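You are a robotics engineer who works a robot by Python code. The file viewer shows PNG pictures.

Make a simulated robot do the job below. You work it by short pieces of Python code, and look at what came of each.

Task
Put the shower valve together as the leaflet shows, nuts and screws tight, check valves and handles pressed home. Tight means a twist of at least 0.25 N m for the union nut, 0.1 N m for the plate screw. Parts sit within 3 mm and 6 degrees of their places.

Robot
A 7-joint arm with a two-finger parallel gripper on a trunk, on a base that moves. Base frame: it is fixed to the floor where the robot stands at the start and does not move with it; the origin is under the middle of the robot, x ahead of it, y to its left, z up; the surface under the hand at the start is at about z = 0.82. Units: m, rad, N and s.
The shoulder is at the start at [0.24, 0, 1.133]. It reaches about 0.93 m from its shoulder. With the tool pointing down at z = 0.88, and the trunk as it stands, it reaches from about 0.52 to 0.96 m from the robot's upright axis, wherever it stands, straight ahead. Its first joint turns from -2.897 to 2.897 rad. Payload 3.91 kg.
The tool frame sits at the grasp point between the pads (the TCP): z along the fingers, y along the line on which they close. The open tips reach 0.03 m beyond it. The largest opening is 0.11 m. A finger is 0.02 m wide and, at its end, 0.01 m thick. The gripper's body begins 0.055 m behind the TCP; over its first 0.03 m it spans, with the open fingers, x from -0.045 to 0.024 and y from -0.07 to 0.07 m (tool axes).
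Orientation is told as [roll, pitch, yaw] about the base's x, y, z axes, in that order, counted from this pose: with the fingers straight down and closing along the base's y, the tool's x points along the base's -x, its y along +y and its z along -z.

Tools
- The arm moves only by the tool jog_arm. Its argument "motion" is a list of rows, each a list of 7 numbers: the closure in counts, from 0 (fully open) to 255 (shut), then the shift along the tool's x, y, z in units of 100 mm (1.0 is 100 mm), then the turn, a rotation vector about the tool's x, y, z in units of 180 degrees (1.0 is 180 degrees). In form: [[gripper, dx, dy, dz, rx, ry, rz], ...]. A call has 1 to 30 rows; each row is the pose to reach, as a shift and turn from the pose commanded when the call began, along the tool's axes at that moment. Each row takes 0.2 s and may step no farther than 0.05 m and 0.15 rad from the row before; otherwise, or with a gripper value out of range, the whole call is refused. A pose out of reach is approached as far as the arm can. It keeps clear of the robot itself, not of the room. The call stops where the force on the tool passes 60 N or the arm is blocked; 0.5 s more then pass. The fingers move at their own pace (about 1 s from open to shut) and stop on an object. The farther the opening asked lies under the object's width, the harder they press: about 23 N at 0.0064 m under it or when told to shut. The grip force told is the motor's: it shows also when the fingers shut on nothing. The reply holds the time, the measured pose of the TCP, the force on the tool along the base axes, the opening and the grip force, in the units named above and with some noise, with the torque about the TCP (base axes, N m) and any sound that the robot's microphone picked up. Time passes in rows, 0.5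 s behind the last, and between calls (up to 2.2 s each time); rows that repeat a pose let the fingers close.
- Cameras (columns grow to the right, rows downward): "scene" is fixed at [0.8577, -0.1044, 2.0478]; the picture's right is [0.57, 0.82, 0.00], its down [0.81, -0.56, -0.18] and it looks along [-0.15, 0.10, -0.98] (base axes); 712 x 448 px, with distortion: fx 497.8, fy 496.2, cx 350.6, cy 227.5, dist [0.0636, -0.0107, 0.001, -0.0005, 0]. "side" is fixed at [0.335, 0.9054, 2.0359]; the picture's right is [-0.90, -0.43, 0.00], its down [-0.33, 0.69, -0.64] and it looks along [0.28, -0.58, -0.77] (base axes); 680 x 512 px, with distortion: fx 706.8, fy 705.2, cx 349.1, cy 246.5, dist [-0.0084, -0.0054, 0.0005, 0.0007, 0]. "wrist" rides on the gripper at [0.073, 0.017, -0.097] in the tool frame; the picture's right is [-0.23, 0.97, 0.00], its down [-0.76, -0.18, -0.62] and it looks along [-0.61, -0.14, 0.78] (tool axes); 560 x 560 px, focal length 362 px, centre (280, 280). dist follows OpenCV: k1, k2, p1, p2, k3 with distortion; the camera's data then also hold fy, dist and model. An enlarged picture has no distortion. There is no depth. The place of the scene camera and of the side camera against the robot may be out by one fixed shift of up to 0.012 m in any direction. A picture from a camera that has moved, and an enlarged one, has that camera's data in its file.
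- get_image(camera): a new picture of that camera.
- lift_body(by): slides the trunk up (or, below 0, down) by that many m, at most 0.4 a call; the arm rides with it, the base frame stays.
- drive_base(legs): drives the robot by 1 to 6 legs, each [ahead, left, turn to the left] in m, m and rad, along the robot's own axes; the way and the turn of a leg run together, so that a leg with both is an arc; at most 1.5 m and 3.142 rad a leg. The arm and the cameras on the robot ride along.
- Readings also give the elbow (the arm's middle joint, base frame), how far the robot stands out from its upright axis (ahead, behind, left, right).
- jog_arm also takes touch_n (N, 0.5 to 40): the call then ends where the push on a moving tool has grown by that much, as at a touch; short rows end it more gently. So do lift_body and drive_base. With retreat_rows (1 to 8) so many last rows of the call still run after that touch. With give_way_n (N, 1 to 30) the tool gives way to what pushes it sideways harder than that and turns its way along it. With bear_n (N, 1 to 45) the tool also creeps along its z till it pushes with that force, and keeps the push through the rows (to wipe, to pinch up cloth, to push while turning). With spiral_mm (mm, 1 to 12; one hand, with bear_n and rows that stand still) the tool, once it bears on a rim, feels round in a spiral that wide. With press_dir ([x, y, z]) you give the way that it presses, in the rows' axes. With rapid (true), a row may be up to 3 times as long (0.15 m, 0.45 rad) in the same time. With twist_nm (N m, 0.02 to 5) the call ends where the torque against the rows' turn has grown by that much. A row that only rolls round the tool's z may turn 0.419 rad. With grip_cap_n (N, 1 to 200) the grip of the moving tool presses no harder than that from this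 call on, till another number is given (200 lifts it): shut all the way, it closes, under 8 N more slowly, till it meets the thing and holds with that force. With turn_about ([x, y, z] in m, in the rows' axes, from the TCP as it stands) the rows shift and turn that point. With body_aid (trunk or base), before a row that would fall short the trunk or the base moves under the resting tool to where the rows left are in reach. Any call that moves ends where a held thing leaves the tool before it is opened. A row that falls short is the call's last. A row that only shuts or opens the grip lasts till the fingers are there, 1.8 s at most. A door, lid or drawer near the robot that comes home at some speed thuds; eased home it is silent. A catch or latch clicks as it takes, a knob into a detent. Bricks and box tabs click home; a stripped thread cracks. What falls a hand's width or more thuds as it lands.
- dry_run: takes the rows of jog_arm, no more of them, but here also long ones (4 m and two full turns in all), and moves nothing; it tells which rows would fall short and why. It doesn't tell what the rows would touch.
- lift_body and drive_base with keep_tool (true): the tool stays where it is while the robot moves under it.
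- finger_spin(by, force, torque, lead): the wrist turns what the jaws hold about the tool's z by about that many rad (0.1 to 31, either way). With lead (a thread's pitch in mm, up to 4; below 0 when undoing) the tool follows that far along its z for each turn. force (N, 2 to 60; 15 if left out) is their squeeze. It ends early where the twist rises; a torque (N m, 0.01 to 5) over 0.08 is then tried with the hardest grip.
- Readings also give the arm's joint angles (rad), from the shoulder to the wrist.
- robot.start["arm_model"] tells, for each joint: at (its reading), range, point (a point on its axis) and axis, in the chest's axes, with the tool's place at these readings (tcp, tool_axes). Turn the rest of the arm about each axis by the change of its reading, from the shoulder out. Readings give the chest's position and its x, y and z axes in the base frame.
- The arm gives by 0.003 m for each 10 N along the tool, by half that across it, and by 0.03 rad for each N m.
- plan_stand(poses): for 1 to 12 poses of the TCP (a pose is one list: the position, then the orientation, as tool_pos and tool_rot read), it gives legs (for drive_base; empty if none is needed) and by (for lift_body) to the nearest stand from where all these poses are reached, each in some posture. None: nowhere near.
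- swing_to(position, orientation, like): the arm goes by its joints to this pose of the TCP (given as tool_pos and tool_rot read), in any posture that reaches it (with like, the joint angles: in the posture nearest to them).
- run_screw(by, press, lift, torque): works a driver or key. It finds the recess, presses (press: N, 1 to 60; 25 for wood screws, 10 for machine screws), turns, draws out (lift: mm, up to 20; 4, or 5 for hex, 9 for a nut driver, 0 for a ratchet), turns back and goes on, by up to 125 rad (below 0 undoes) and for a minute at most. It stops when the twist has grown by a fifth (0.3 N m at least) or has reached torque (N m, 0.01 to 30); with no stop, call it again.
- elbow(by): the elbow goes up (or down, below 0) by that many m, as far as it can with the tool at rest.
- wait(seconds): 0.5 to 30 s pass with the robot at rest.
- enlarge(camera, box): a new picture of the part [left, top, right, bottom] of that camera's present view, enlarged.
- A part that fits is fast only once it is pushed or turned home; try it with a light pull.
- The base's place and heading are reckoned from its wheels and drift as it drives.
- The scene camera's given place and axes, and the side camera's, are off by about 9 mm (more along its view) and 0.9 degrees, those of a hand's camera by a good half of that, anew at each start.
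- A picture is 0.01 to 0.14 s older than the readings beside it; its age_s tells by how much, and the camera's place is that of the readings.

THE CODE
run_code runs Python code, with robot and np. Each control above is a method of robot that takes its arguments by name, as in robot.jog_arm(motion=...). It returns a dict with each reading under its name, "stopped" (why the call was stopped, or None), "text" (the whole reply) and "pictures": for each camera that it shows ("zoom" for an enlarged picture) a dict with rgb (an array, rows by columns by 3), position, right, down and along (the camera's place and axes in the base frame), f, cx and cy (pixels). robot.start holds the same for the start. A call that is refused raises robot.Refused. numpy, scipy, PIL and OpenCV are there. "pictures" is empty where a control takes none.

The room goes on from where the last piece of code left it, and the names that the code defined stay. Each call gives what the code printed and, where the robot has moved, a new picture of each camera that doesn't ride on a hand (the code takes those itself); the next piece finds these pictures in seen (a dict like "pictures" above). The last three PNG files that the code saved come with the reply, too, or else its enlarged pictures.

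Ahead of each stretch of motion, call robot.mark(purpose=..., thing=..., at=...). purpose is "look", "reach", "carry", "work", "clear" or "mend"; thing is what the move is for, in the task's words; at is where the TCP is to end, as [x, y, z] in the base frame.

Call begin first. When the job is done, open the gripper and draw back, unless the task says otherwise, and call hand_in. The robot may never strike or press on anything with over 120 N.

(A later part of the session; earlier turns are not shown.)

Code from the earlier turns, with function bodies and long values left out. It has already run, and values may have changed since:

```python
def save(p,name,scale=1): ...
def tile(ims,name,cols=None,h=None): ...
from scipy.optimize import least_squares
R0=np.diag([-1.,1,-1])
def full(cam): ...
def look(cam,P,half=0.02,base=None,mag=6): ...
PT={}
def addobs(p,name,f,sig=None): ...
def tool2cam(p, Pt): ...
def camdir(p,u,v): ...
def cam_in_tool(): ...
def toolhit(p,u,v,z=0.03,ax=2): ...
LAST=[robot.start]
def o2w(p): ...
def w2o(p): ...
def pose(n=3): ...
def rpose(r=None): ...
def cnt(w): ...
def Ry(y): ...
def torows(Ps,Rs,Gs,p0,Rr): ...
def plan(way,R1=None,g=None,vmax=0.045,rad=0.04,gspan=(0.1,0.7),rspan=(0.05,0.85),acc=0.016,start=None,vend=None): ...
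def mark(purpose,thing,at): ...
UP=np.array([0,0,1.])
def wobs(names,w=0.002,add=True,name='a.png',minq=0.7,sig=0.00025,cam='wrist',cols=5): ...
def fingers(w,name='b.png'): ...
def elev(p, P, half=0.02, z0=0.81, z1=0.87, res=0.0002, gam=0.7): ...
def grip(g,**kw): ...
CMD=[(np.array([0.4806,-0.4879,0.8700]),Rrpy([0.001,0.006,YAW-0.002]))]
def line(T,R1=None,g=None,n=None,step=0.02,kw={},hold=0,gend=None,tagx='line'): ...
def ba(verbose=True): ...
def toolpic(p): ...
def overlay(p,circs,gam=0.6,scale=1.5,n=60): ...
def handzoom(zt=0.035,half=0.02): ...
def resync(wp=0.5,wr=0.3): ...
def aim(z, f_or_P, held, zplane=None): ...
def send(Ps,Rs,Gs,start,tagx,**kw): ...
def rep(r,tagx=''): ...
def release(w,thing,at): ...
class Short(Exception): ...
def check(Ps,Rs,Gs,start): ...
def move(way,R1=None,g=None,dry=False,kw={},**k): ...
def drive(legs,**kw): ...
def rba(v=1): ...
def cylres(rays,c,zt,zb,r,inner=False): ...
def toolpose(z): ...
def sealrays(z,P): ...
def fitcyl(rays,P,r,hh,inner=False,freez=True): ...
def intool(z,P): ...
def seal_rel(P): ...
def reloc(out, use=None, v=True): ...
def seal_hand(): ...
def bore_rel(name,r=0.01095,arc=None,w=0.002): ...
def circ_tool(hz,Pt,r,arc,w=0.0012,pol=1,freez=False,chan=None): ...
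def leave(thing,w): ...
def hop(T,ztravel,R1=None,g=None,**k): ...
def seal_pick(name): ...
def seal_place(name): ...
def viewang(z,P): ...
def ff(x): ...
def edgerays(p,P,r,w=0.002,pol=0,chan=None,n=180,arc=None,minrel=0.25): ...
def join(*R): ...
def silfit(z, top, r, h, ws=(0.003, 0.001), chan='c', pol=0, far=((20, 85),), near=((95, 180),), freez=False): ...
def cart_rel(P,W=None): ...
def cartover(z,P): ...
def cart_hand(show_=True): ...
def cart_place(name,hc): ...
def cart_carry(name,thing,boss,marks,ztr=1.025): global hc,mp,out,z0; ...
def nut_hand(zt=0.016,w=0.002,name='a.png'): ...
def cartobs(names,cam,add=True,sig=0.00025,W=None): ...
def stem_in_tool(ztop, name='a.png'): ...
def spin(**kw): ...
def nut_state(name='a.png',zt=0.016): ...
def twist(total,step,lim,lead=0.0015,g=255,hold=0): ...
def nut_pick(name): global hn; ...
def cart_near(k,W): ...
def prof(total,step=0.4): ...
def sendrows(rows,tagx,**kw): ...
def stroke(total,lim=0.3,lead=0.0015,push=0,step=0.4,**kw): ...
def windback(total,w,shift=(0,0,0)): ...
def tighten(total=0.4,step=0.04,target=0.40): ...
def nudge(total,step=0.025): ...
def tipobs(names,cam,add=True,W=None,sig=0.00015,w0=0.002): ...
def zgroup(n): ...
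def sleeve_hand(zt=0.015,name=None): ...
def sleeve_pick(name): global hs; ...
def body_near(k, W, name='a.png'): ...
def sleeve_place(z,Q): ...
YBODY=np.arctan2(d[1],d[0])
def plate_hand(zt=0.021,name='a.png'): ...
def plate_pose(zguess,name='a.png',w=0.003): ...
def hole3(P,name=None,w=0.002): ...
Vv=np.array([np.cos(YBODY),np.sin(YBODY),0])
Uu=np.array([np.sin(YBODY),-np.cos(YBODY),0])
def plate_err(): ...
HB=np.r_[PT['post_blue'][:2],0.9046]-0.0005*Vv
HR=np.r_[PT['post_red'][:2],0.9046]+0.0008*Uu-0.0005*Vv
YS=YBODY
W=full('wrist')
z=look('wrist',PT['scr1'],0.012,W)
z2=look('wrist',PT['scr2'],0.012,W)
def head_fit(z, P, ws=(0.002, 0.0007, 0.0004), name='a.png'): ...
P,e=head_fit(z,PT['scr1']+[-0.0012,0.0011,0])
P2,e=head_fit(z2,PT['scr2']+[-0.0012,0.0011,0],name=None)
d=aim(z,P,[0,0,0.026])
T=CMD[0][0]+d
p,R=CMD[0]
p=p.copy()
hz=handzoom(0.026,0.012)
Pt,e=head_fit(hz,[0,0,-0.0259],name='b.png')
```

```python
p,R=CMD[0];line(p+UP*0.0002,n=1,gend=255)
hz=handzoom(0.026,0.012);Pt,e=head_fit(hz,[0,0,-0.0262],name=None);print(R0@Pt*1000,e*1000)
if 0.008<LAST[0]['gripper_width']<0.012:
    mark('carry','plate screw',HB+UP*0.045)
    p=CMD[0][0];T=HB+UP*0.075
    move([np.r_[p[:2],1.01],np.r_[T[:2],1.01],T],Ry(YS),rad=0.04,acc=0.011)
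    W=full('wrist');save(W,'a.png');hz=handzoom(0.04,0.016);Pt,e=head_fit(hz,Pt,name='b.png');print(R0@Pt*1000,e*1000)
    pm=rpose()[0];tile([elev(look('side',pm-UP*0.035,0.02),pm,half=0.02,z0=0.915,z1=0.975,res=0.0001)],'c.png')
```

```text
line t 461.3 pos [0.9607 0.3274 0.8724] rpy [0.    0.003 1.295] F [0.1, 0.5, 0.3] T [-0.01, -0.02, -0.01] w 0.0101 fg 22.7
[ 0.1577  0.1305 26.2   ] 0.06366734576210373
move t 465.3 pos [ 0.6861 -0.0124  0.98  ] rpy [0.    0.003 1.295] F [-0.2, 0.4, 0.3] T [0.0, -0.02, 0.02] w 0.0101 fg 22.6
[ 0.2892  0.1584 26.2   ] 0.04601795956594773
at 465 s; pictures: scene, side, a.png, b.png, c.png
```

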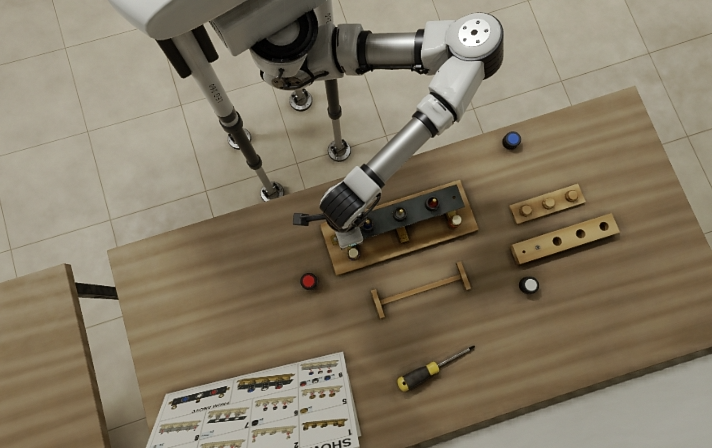

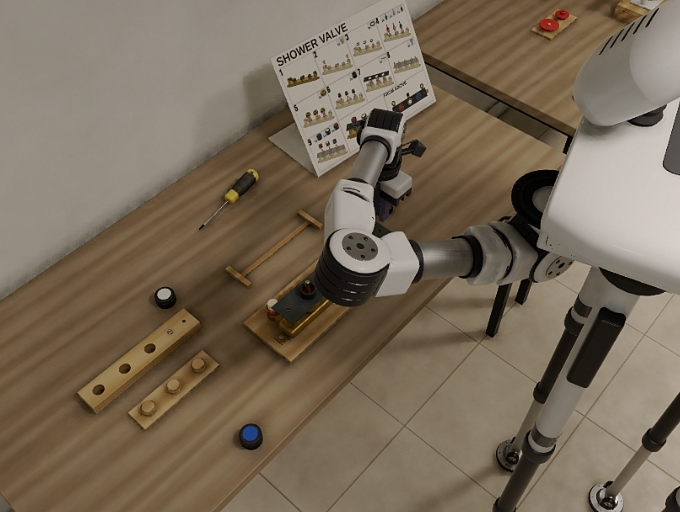

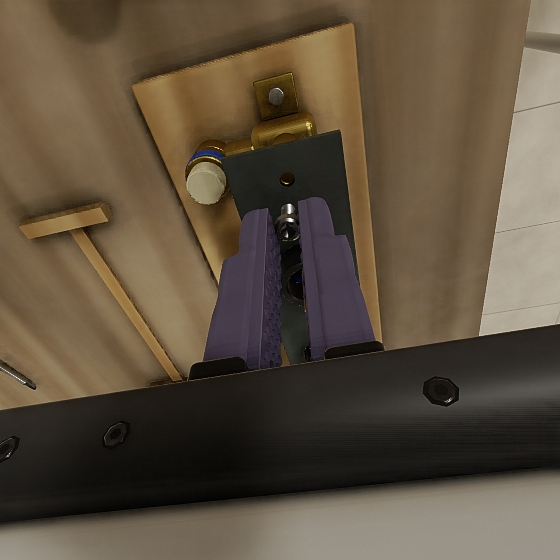

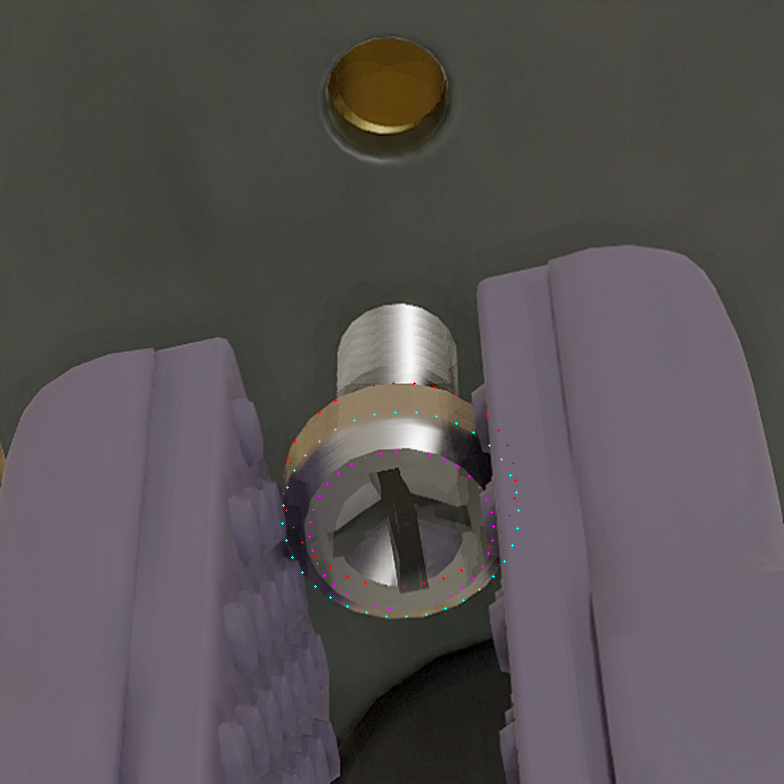

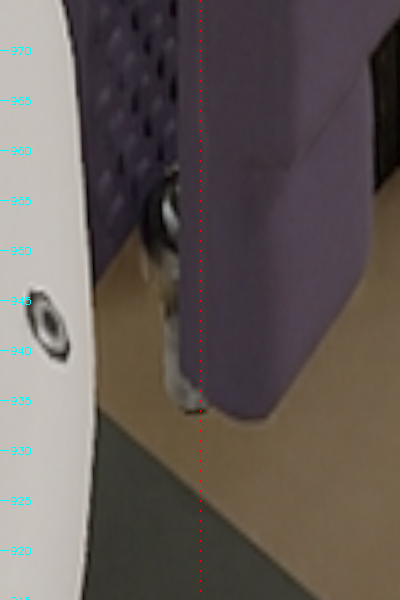

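```python
def shank(hz,Pt):
    P=np.array([Pt[0],Pt[1],Pt[2]-0.004-0.012])
    for w in (0.0012,0.0005):
        a=viewang(hz,P);R1=edgerays(hz,P,0.00295,w,-1,(1,1,1) and None,arc=[(a+95,a+265)])
        s=least_squares(lambda x: cylres(R1,[Pt[0],x[0]],x[1]+0.005,x[1],0.00295),[P[1],P[2]],loss='cauchy',f_scale=1e-4,x_scale=1e-3);P=np.array([Pt[0],*s.x])
    print('shank end in tool',np.round(R0@P*1000,2),round(np.median(abs(s.fun))*1000,3));return R0@P
hk=shank(hz,Pt)
def plate_hole(P,W=None,name='a.png',arc=None):
    z=look('wrist',P,0.01,W or full('wrist'));Q=np.array(P)
    for w in (0.002,0.0006):
        a=viewang(z,Q);R1=edgerays(z,Q,0.0036,w,0,None,arc=[(a+100,a+260)] if arc is None else [(a+arc[0],a+arc[1])]);Q,e=fitcyl(R1,Q,0.0036,0,freez=False)
    print('plate hole',np.round((Q-P)*1000,2),'in tool',np.round(intool(z,Q)*1000,2),round(e*1000,3))
    save(overlay(z,[(Q,0.0036),(Q-UP*0.003,0.0036),(Q-UP*0.005,0.00325)],scale=1.4,n=36),name);return z,Q
z,Q=plate_hole(HB,W)
```

```text
shank end in tool [ 0.29  0.3  42.87] 0.013
plate hole [-0.69  1.67  0.  ] in tool [-0.7   0.19 76.75] 0.015
at 465 s; pictures: a.png
```

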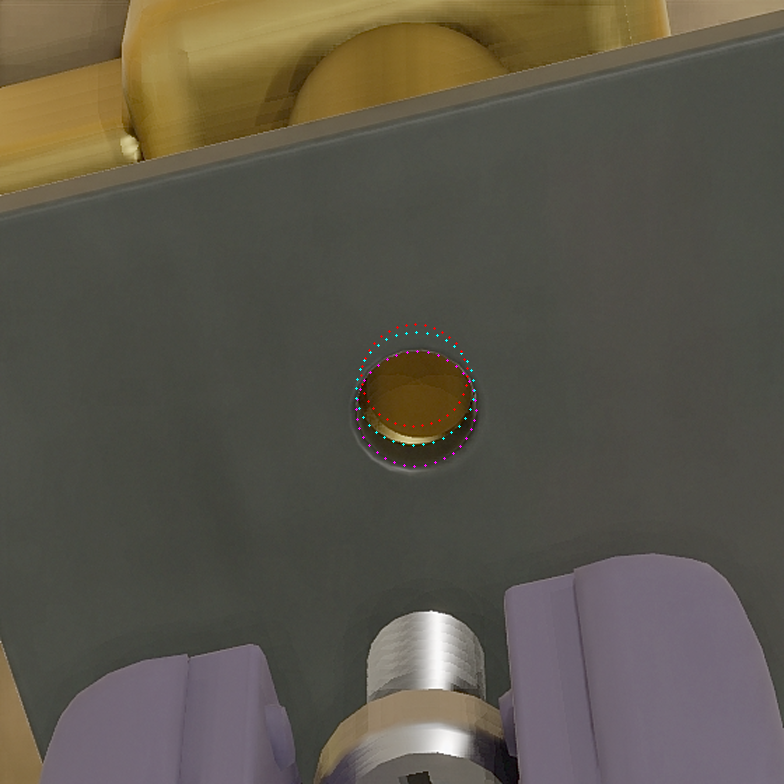

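```python
hk=np.array([0.00029,0.00025,0.0432])
d=aim(z,Q+0.00035*Vv,hk);print(d);T=CMD[0][0]+d
line(T+UP*0.002,step=0.011)
def hole_in_tool(zt,name='b.png'):
    hz=handzoom(0.04,0.012);Q=np.array([0.0,0.0002,-zt])
    for w in (0.0012,0.0005):
        a=viewang(hz,Q);R1=edgerays(hz,Q,0.0036,w,0,None,arc=[(a+105,a+255)]);Q,e=fitcyl(R1,Q,0.0036,0,freez=False)
    print('hole in tool',np.round(R0@Q*1000,2),round(e*1000,3));save(overlay(hz,[(Q,0.0036),(R0@hk,0.00295)],scale=1.4,n=36),name);return R0@Q
q=hole_in_tool(0.0452)
```

```text
[ 0.0004  0.0013 -0.0336]
line t 466.3 pos [ 0.6874 -0.0099  0.9483] rpy [0.    0.003 1.295] F [0.2, 0.3, -0.7] T [-0.01, 0.02, -0.05] w 0.0101 fg 22.7
hole in tool [ 0.7   0.28 45.2 ] 0.029
at 466 s; pictures: scene, side, b.png
```

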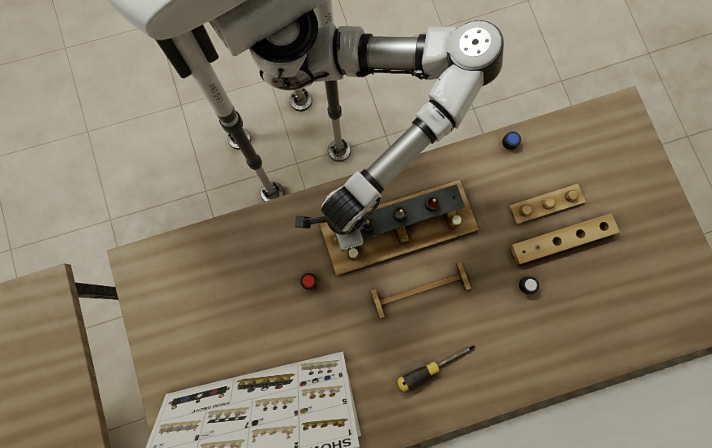

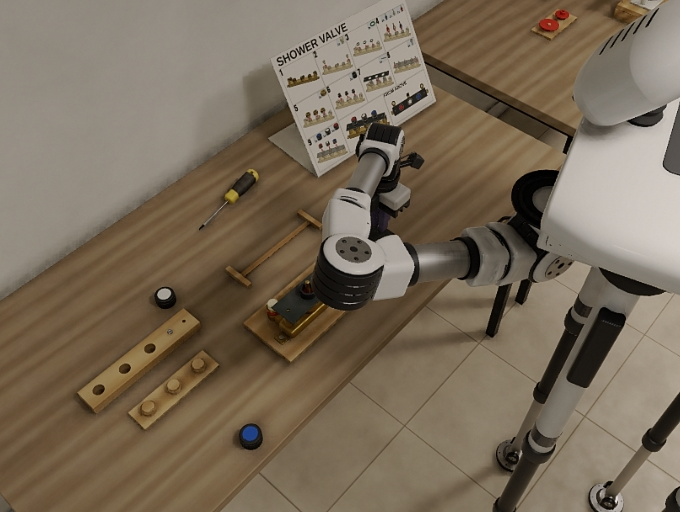

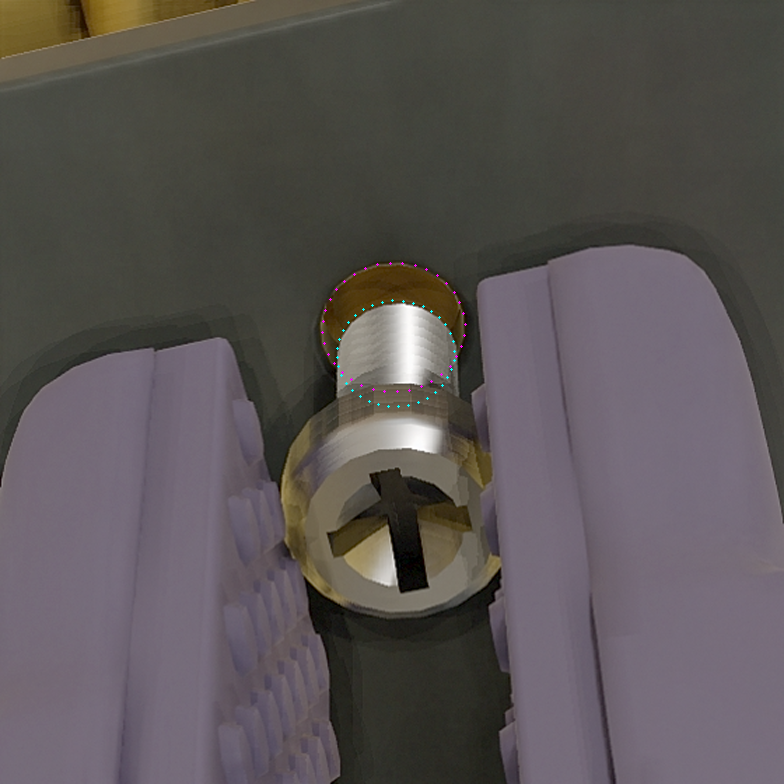

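```python
p,R=CMD[0];p=p.copy()
r=line(p-UP*0.014,step=0.002,kw=dict(touch_n=2.5))
dn=p[2]-CMD[0][0][2];print('down',dn*1000,LAST[0]['joint angles'])
q=hole_in_tool(0.0452-dn)
```

```text
line t 468.2 pos [ 0.6871 -0.0101  0.9389] rpy [0.    0.003 1.295] F [0.5, 0.9, -0.6] T [0.02, 0.0, -0.02] w 0.01 fg 23.3
    ["stopped in row 7: the force on the tool changed by as much as was asked; the commanded pose now lies on the row's line, as far along as the tool got"]
down 9.112269507261072 [-0.941, 1.827, 1.613, 2.379, 1.421, 1.354, 0.429]
hole in tool [-0.01  0.39 36.09] 0.144
at 468 s; pictures: scene, side, b.png
```

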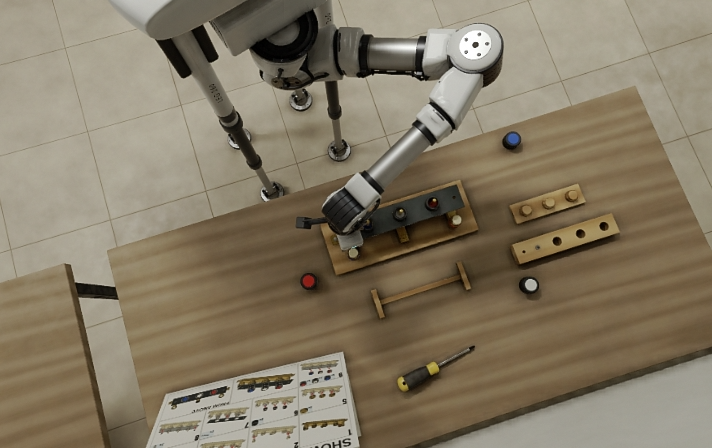

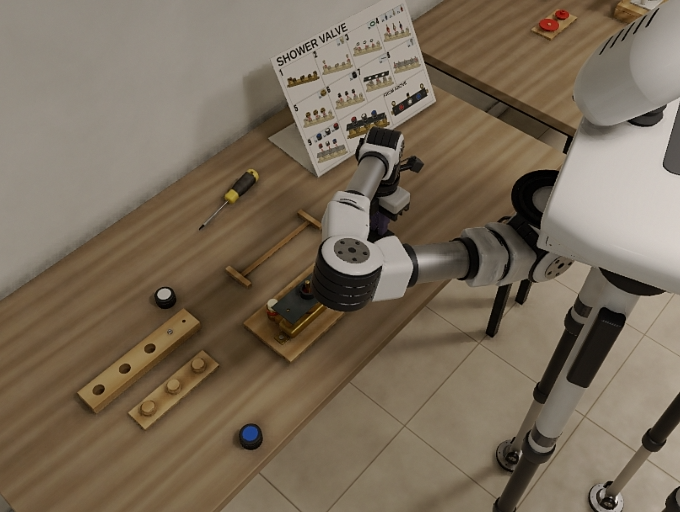

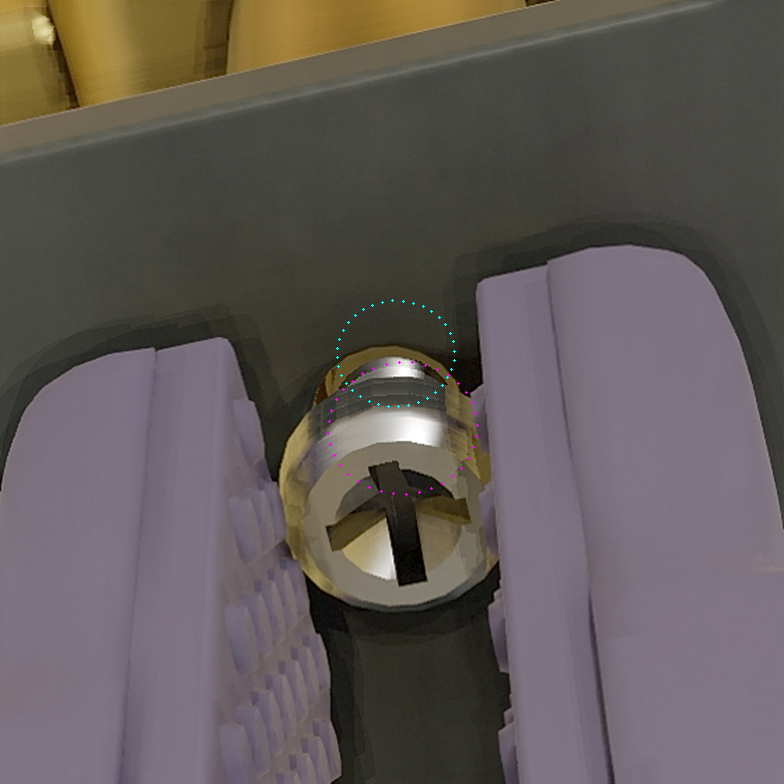

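```python
mark('work','plate screw',HB+UP*0.030)
r,TURN=stroke(2.8-LAST[0]['joint angles'][6],lim=0.15,lead=0.001,push=0.0005)
ims=[handzoom(0.03,0.012)]
for i in range(2):
    if r['stopped']: break
    F=np.array(LAST[0]['contact_force']);p,R=CMD[0]
    sh=R.T@np.r_[F[:2]*0.00014,0] if np.linalg.norm(F[:2])>2.5 else np.zeros(3)
    windback(LAST[0]['joint angles'][6]+2.8,0.019,shift=sh)
    r,t=stroke(2.8-LAST[0]['joint angles'][6],lim=0.15,lead=0.001);TURN+=t;ims.append(handzoom(0.03,0.012))
print(TURN,CMD[0][0]);tile(ims,'a.png',h=480)
```

```text
stroke t 470.1 pos [ 0.6856 -0.0103  0.9384] rpy [-0.003 -0.003 -1.08 ] F [-1.7, -1.4, 1.8] T [-0.03, 0.02, 0.0] w 0.01 fg 23.0
   turned 2.36 q7 2.789
back t 475.0 pos [ 0.6868 -0.0085  0.939 ] rpy [ 0.002  0.    -1.779] F [-1.6, 0.7, -0.4] T [-0.01, 0.01, 0.0] w 0.0098 fg 22.8
   turned -5.555 q7 -2.766
stroke t 478.7 pos [ 0.6859 -0.0096  0.9373] rpy [-0.007 -0.003 -1.061] F [-3.2, 0.4, 0.4] T [0.0, 0.05, -0.04] w 0.0097 fg 23.0
   turned 5.534 q7 2.768
back t 484.0 pos [ 0.6862 -0.0093  0.9373] rpy [ 0.002 -0.004 -1.768] F [1.5, -0.5, 0.2] T [-0.02, -0.05, -0.02] w 0.0097 fg 22.7
   turned -5.543 q7 -2.775
stroke t 487.7 pos [ 0.6859 -0.0084  0.9358] rpy [-0.002  0.002 -1.071] F [-2.7, 2.3, 0.1] T [0.1, 0.07, -0.02] w 0.0097 fg 23.1
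   turned 5.545 q7 2.77
13.439 [ 0.6864 -0.0088  0.9363]
at 488 s; pictures: scene, side, a.png
```

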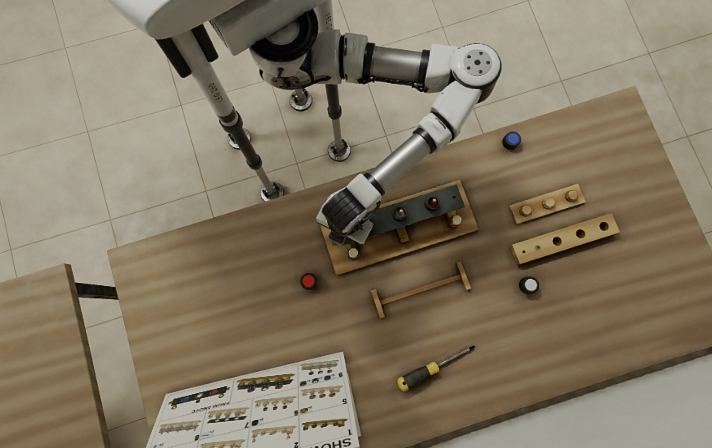

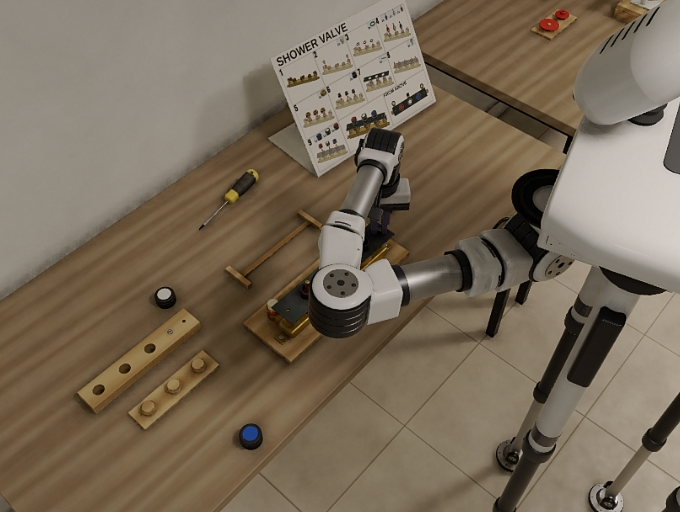

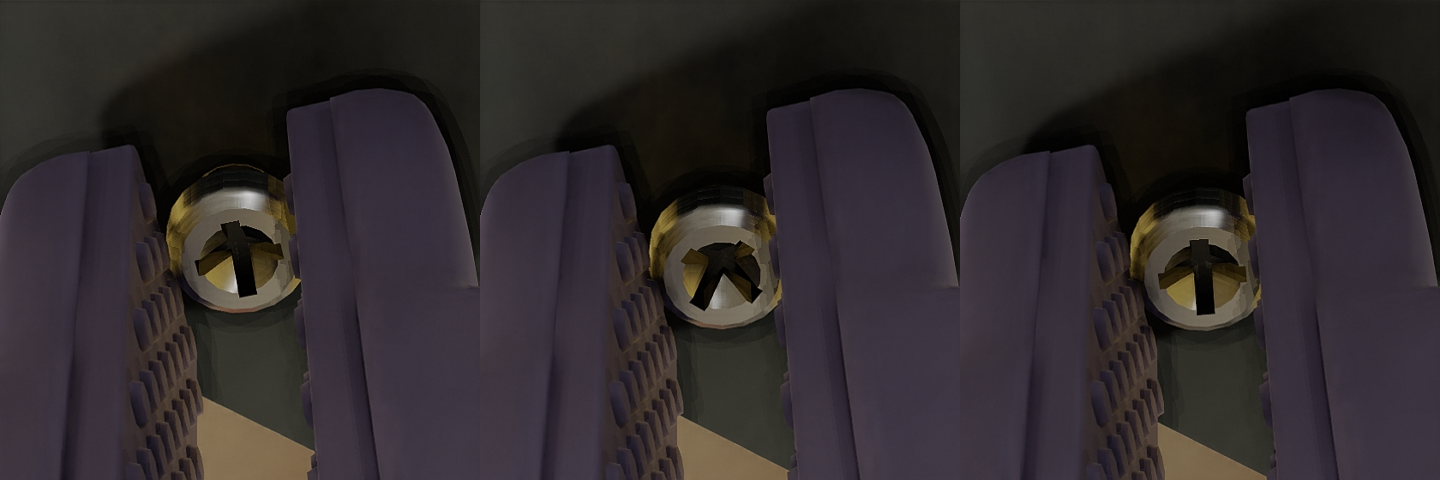

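```python
ims=[]
for i in range(4):
    F=np.array(LAST[0]['contact_force']);p,R=CMD[0]
    sh=R.T@np.r_[F[:2]*0.00008,0] if np.linalg.norm(F[:2])>3 else np.zeros(3)
    lead=0.001 if p[2]>0.9358 else 0.0
    if F[2]>1.5: sh[2]-=0.0004
    windback(LAST[0]['joint angles'][6]+2.8,0.019,shift=sh)
    r,t=stroke(2.8-LAST[0]['joint angles'][6],lim=0.12,lead=lead);TURN+=t;ims.append(handzoom(0.03,0.012))
    if r['stopped']: break
print(TURN,CMD[0][0]);tile(ims,'a.png',h=380)
```

```text
back t 492.7 pos [ 0.6862 -0.008   0.9355] rpy [ 0.004  0.    -1.778] F [0.7, -0.4, -0.1] T [-0.04, -0.02, -0.03] w 0.0095 fg 23.3
   turned -5.538 q7 -2.768
stroke t 496.3 pos [ 0.687  -0.0103  0.935 ] rpy [-0.002  0.002 -1.065] F [-0.1, -0.3, -0.4] T [0.02, 0.03, -0.01] w 0.0095 fg 22.8
   turned 5.536 q7 2.768
back t 501.1 pos [ 0.6875 -0.0102  0.9355] rpy [ 0.005 -0.002 -1.777] F [0.7, 0.7, 0.1] T [-0.03, -0.06, -0.01] w 0.0094 fg 23.3
   turned -5.545 q7 -2.777
stroke t 504.7 pos [ 0.6871 -0.0103  0.9347] rpy [-0.003 -0.003 -1.076] F [-2.3, -3.0, -0.2] T [-0.05, 0.06, 0.02] w 0.0094 fg 23.3
   turned 5.557 q7 2.78
back t 509.5 pos [ 0.6866 -0.0098  0.9362] rpy [ 0.005 -0.003 -1.773] F [-0.1, 0.3, 0.8] T [-0.01, 0.02, -0.02] w 0.009 fg 22.8
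   turned -5.557 q7 -2.777
stroke t 513.1 pos [ 0.6857 -0.0097  0.9357] rpy [-0.002  0.001 -1.074] F [1.0, -0.7, 0.2] T [0.01, 0.04, 0.0] w 0.009 fg 23.1
   turned 5.55 q7 2.773
back t 517.8 pos [ 0.6861 -0.0094  0.9358] rpy [ 0.003 -0.004 -1.775] F [0.3, -0.8, 0.4] T [0.02, 0.01, 0.0] w 0.0091 fg 22.8
   turned -5.55 q7 -2.777
stroke t 523.4 pos [ 0.6856 -0.0095  0.936 ] rpy [-0.001  0.    -1.068] F [0.3, -0.5, -0.2] T [-0.04, -0.04, 0.07] w 0.0097 fg 23.1
   turned 5.543 q7 2.766
35.62500000000001 [ 0.686  -0.0089  0.9354]
at 523 s; pictures: scene, side, a.png
```

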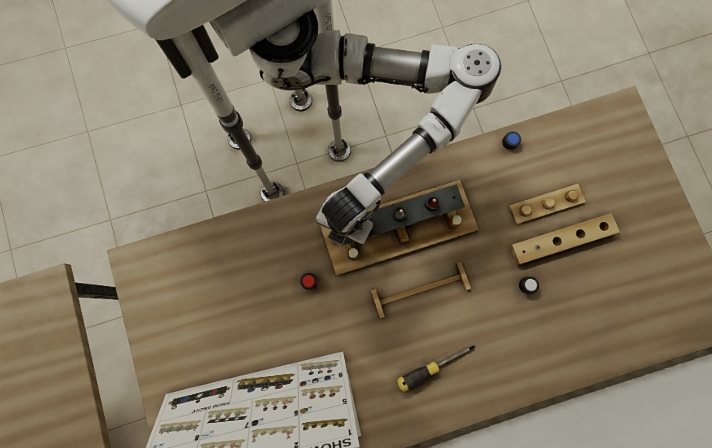

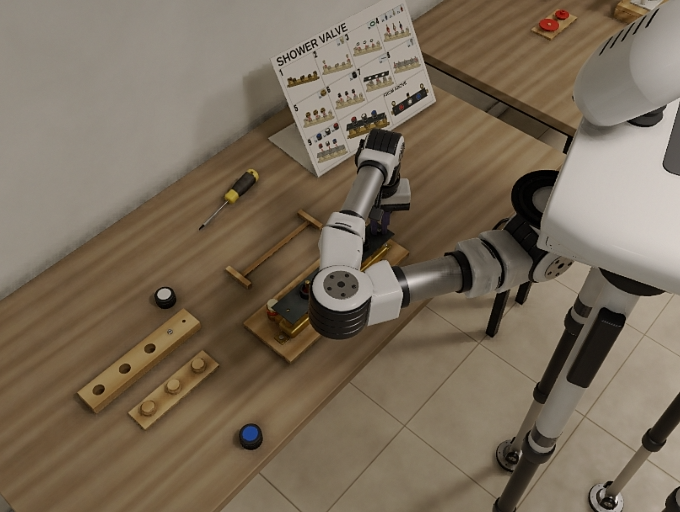

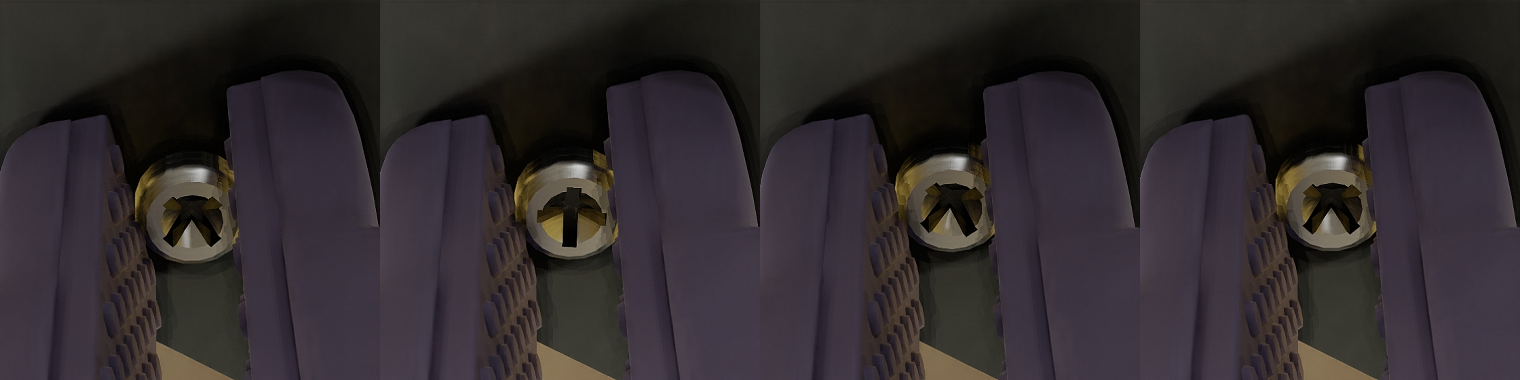

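```python
leave('plate screw',0.024)
mark('reach','plate screw',PT['scr2']+UP*0.027)
p=CMD[0][0];T=PT['scr2']+UP*0.062
move([np.r_[p[:2],1.0],np.r_[T[:2],1.0],T],Ry(YS),rad=0.04,acc=0.014,rspan=(0.02,0.75))
W=full('wrist');z=look('wrist',PT['scr2'],0.012,W)
P,e=head_fit(z,PT['scr2']+[-0.0003,0.001,0.0005],ws=(0.0025,0.0012,0.0006,0.0004));print((P-PT['scr2'])*1000,e*1000,intool(z,P)*1000)
tile([look('side',HB,0.012),look('scene',HB,0.012)],'b.png',h=450)
Xr,e,i2=hole3(np.r_[PT['post_red'][:2],0.9045]);print((Xr-PT['post_red'])*1000,e);tile(i2,'c.png')
```

```text
grip t 524.1 pos [ 0.6856 -0.0096  0.936 ] rpy [-0.    -0.001 -1.071] F [-0.9, -0.6, -0.4] T [-0.01, 0.01, 0.02] w 0.0243 fg 0.0
    ['mean force: [-0.1, 0.47, 0.27]']
move t 530.0 pos [0.9714 0.3601 0.9067] rpy [0.002 0.003 1.285] F [-0.5, 0.9, -0.7] T [0.02, 0.0, -0.02] w 0.0243 fg 0.2
[-0.2162  0.3864  0.5   ] 0.02320447231072588 [-0.8252  0.6033 62.0291]
[ 0.5674 -0.2952  3.5609] [np.float64(5.49162681192237e-05), np.float64(5.4916268119318394e-05)]
at 530 s; pictures: scene, side, a.png, b.png, c.png
```

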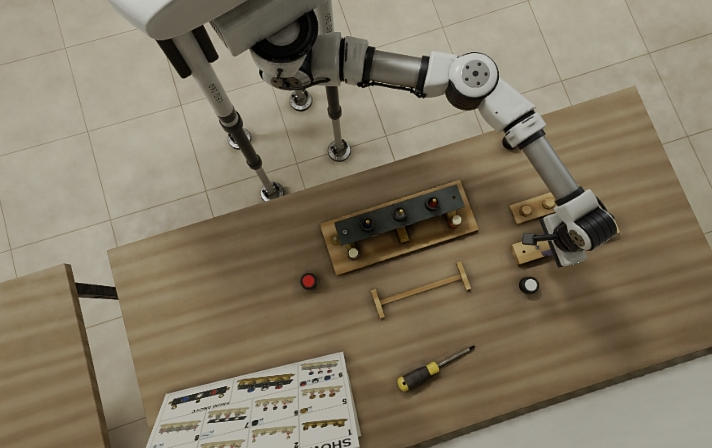

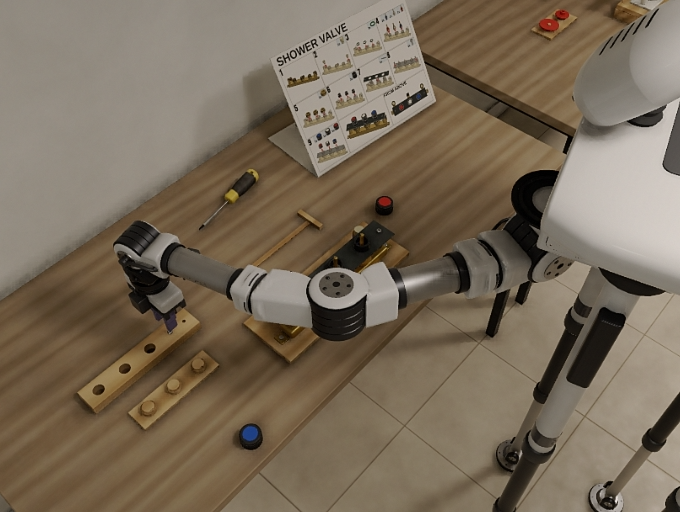

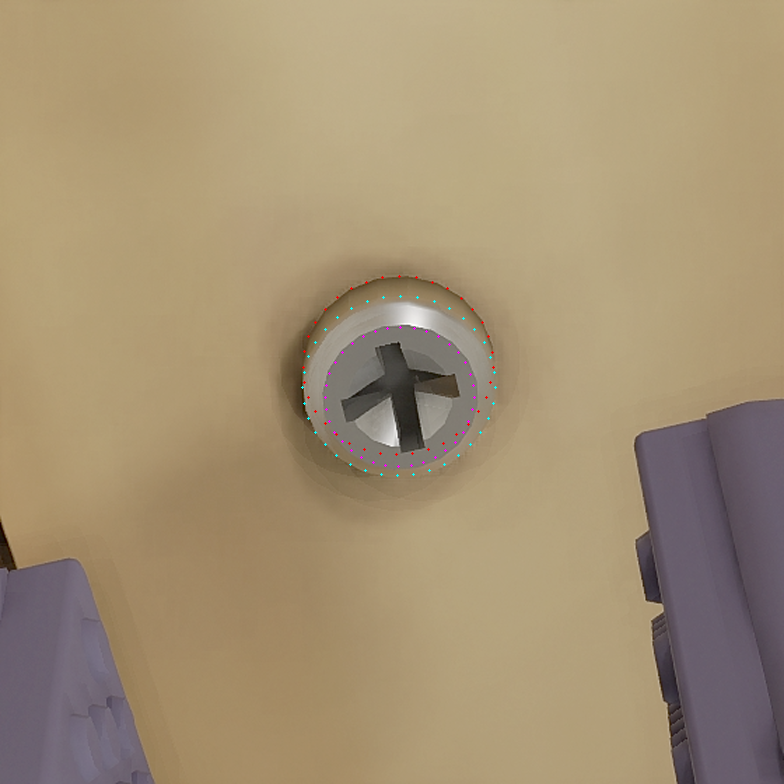

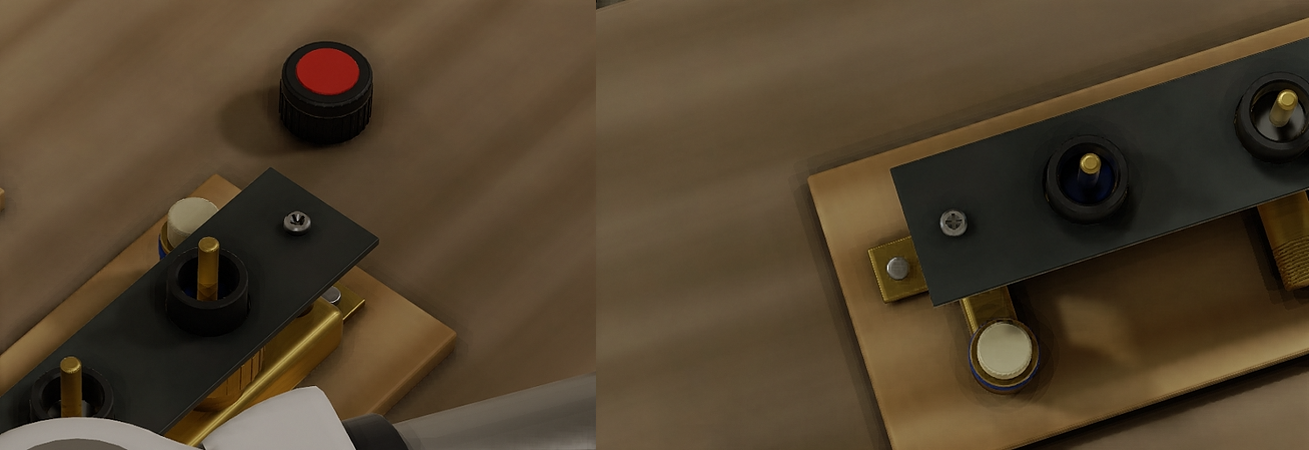

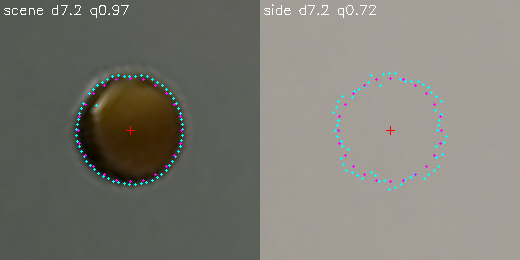

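```python
d=aim(z,P,[0,0,0.0262]);T=CMD[0][0]+d
line(T+UP*0.003,step=0.011)
hz=handzoom(0.029,0.012);Pt,e=head_fit(hz,[0,0,-0.0292],name=None);h=R0@Pt;print(h*1000,e*1000)
p,R=CMD[0];p=p.copy()
r=line(p+0.6*R@np.r_[h[:2],0]-UP*0.007,step=0.0015,kw=dict(touch_n=2))
p,R=CMD[0];line(p+UP*0.0002,n=1,gend=255)
hz=handzoom(0.026,0.012);Pt,e=head_fit(hz,[0,0,-0.0262],name=None);print(R0@Pt*1000,e*1000)
if 0.008<LAST[0]['gripper_width']<0.012:
    mark('carry','plate screw',HR+UP*0.036)
    p=CMD[0][0];T=HR+UP*0.075
    move([np.r_[p[:2],0.99],np.r_[T[:2],0.99],T],Ry(YS),rad=0.04,acc=0.011)
    W=full('wrist');hz=handzoom(0.04,0.016);Pt,e=head_fit(hz,Pt,name='b.png');print(R0@Pt*1000,e*1000);hk=shank(hz,Pt)
    z,Q=plate_hole(HR,W)
```

```text
line t 531.1 pos [0.9703 0.3619 0.8724] rpy [0.002 0.003 1.285] F [-0.8, -0.2, -0.5] T [-0.03, -0.02, 0.0] w 0.0243 fg 0.1
[-0.6687 -0.7918 29.2   ] 0.07733827901408412
line t 532.3 pos [0.9691 0.3616 0.8724] rpy [0.002 0.003 1.285] F [-0.2, 0.0, 0.8] T [-0.01, 0.02, 0.01] w 0.0243 fg 0.0
    ["stopped in row 3: the force on the tool changed by as much as was asked; the commanded pose now lies on the row's line, as far along as the tool got"]
line t 533.1 pos [0.969  0.3616 0.8725] rpy [0.003 0.005 1.29 ] F [-0.8, -0.1, 0.0] T [-0.01, 0.0, 0.0] w 0.0099 fg 23.3
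[ 0.2579 -0.3561 26.2   ] 0.13835529143545017
move t 536.1 pos [0.7618 0.2486 0.9811] rpy [0.003 0.005 1.29 ] F [0.2, 0.1, 0.1] T [0.02, 0.01, 0.01] w 0.0099 fg 22.9
[ 0.6665  0.1495 26.2   ] 0.09743480396906361
shank end in tool [ 0.67  0.06 42.81] 0.014
plate hole [-0.18  1.23  0.  ] in tool [ 0.45 -0.05 75.35] 0.046
at 536 s; pictures: scene, side, b.png, a.png
```

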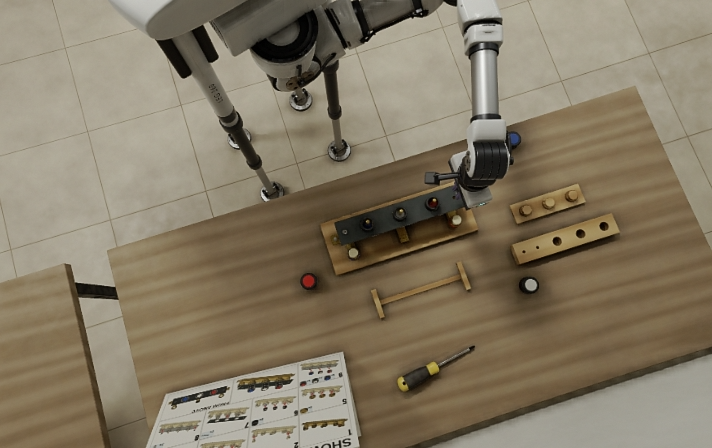

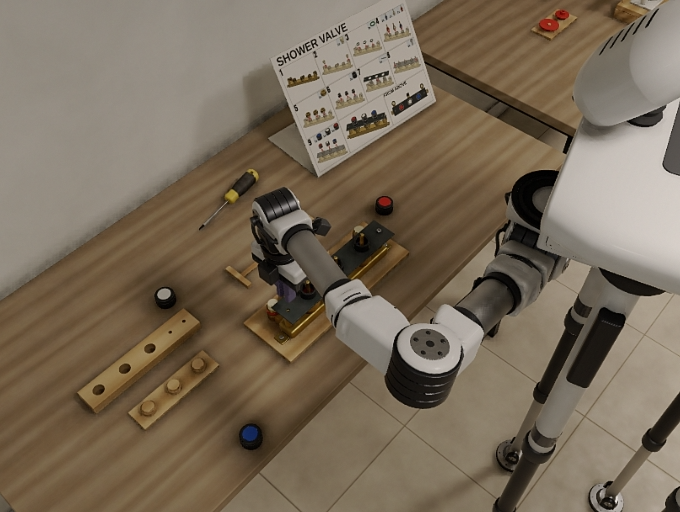

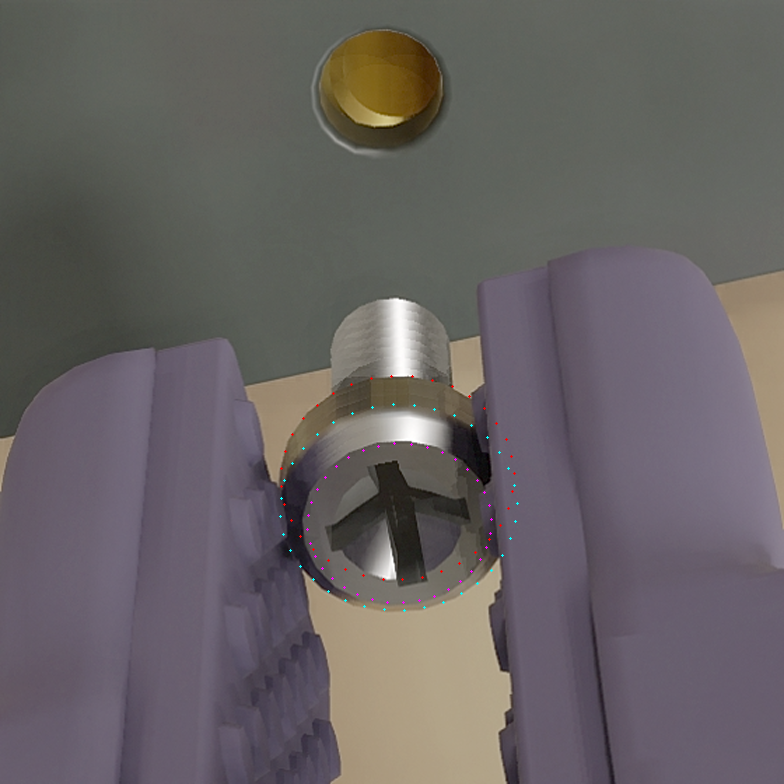

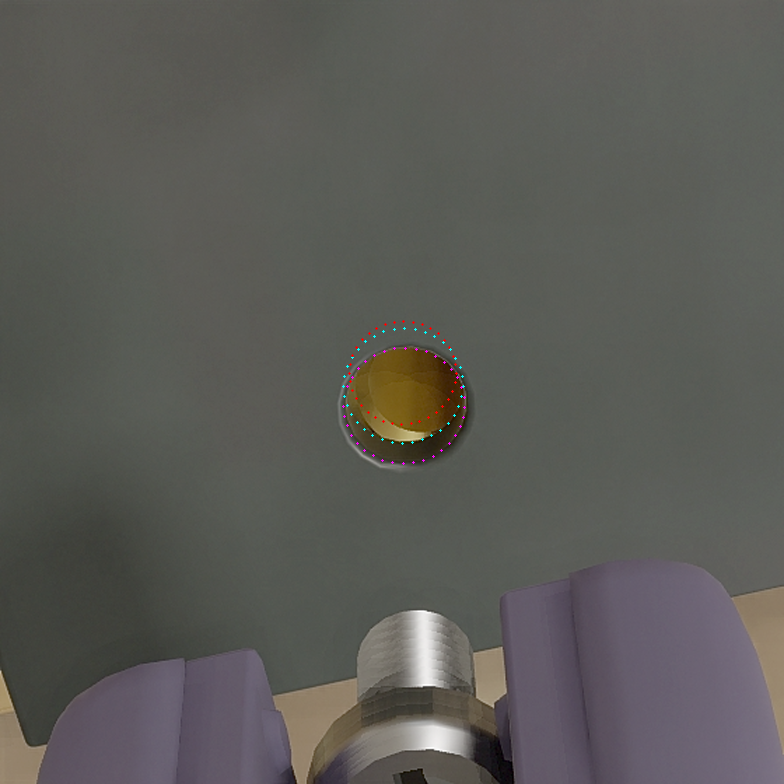

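```python
hk=np.array([0.0006,0.0001,0.0432])
d=aim(z,Q+0.0002*Vv-0.0003*Uu,hk);print(d);T=CMD[0][0]+d
line(T+UP*0.002,step=0.011)
q=hole_in_tool(0.0452)
```

```text
[-0.0002  0.0003 -0.0322]
line t 537.1 pos [0.7617 0.2489 0.95  ] rpy [0.003 0.005 1.29 ] F [0.3, -0.4, -0.1] T [-0.04, -0.02, 0.01] w 0.0099 fg 23.2
hole in tool [-1.24 -0.13 45.2 ] 0.077
at 537 s; pictures: scene, side, b.png
```

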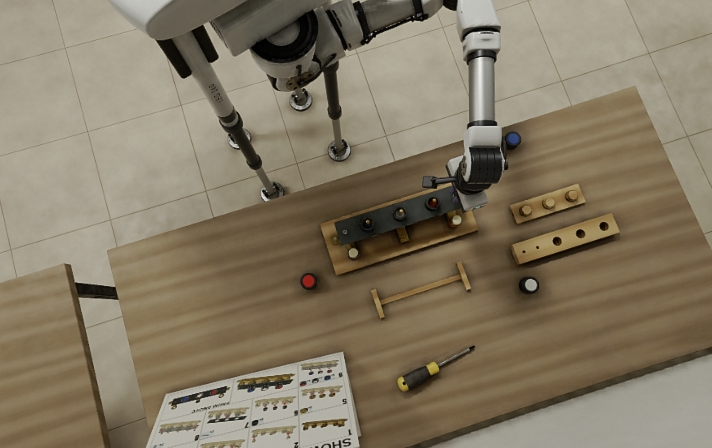

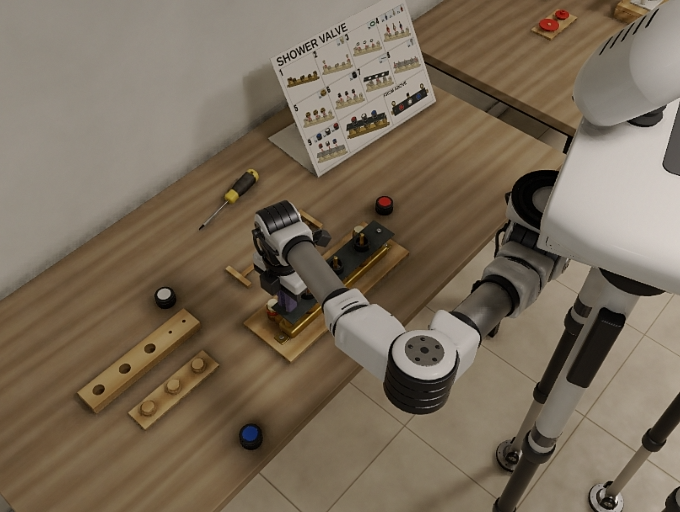

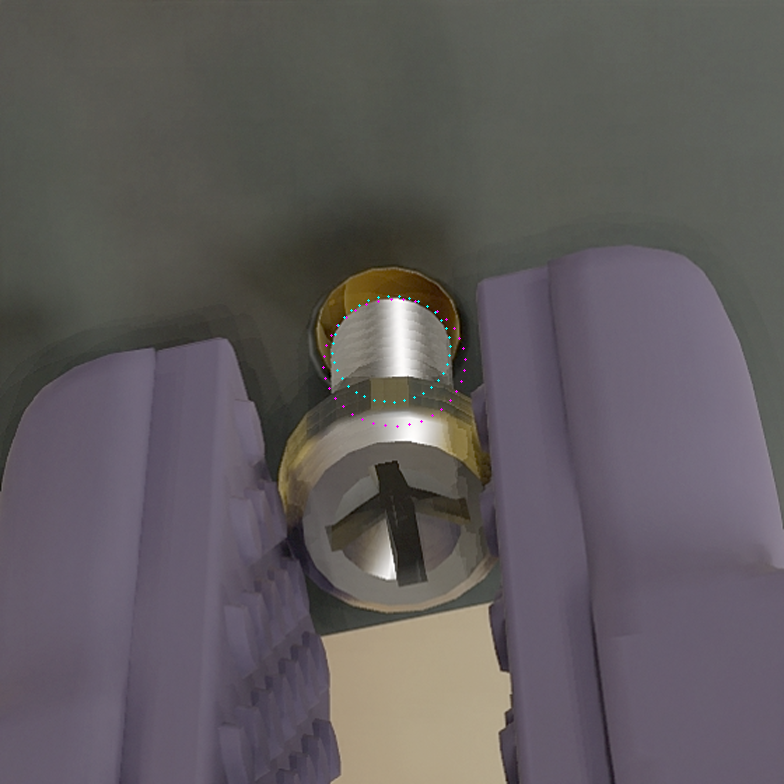

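```python
p,R=CMD[0];p=p.copy()
wp=[(-0.1,0.05,2),(-0.2,0.1,3.6),(-0.45,0.7,4.5),(-0.55,1.0,5.2),(-0.55,1.0,7),(-0.55,1.0,9),(-0.55,1.0,11),(-0.55,1.0,13),(-0.55,1.0,14.5)]
Ps=[p+R@np.array([a,b,0])/1000-UP*c/1000 for a,b,c in wp]
r=send(Ps,[R]*len(Ps),[255]*len(Ps),CMD[0],'insert',touch_n=3)
dn=p[2]-CMD[0][0][2];print('down',dn*1000,LAST[0]['joint angles'])
save(overlay(handzoom(0.04,0.012),[],scale=1.4),'b.png')
```

```text
insert t 539.4 pos [0.7614 0.2501 0.9386] rpy [0.003 0.005 1.29 ] F [0.6, 0.3, 0.9] T [0.03, -0.03, 0.01] w 0.0099 fg 22.6
    ["stopped in row 9: the force on the tool changed by as much as was asked; the commanded pose now lies on the row's line, as far along as the tool got"]
down 10.810417351108214 [-1.443, 1.73, 1.616, 2.046, 1.447, 1.459, 1.257]
at 539 s; pictures: scene, side, b.png
```

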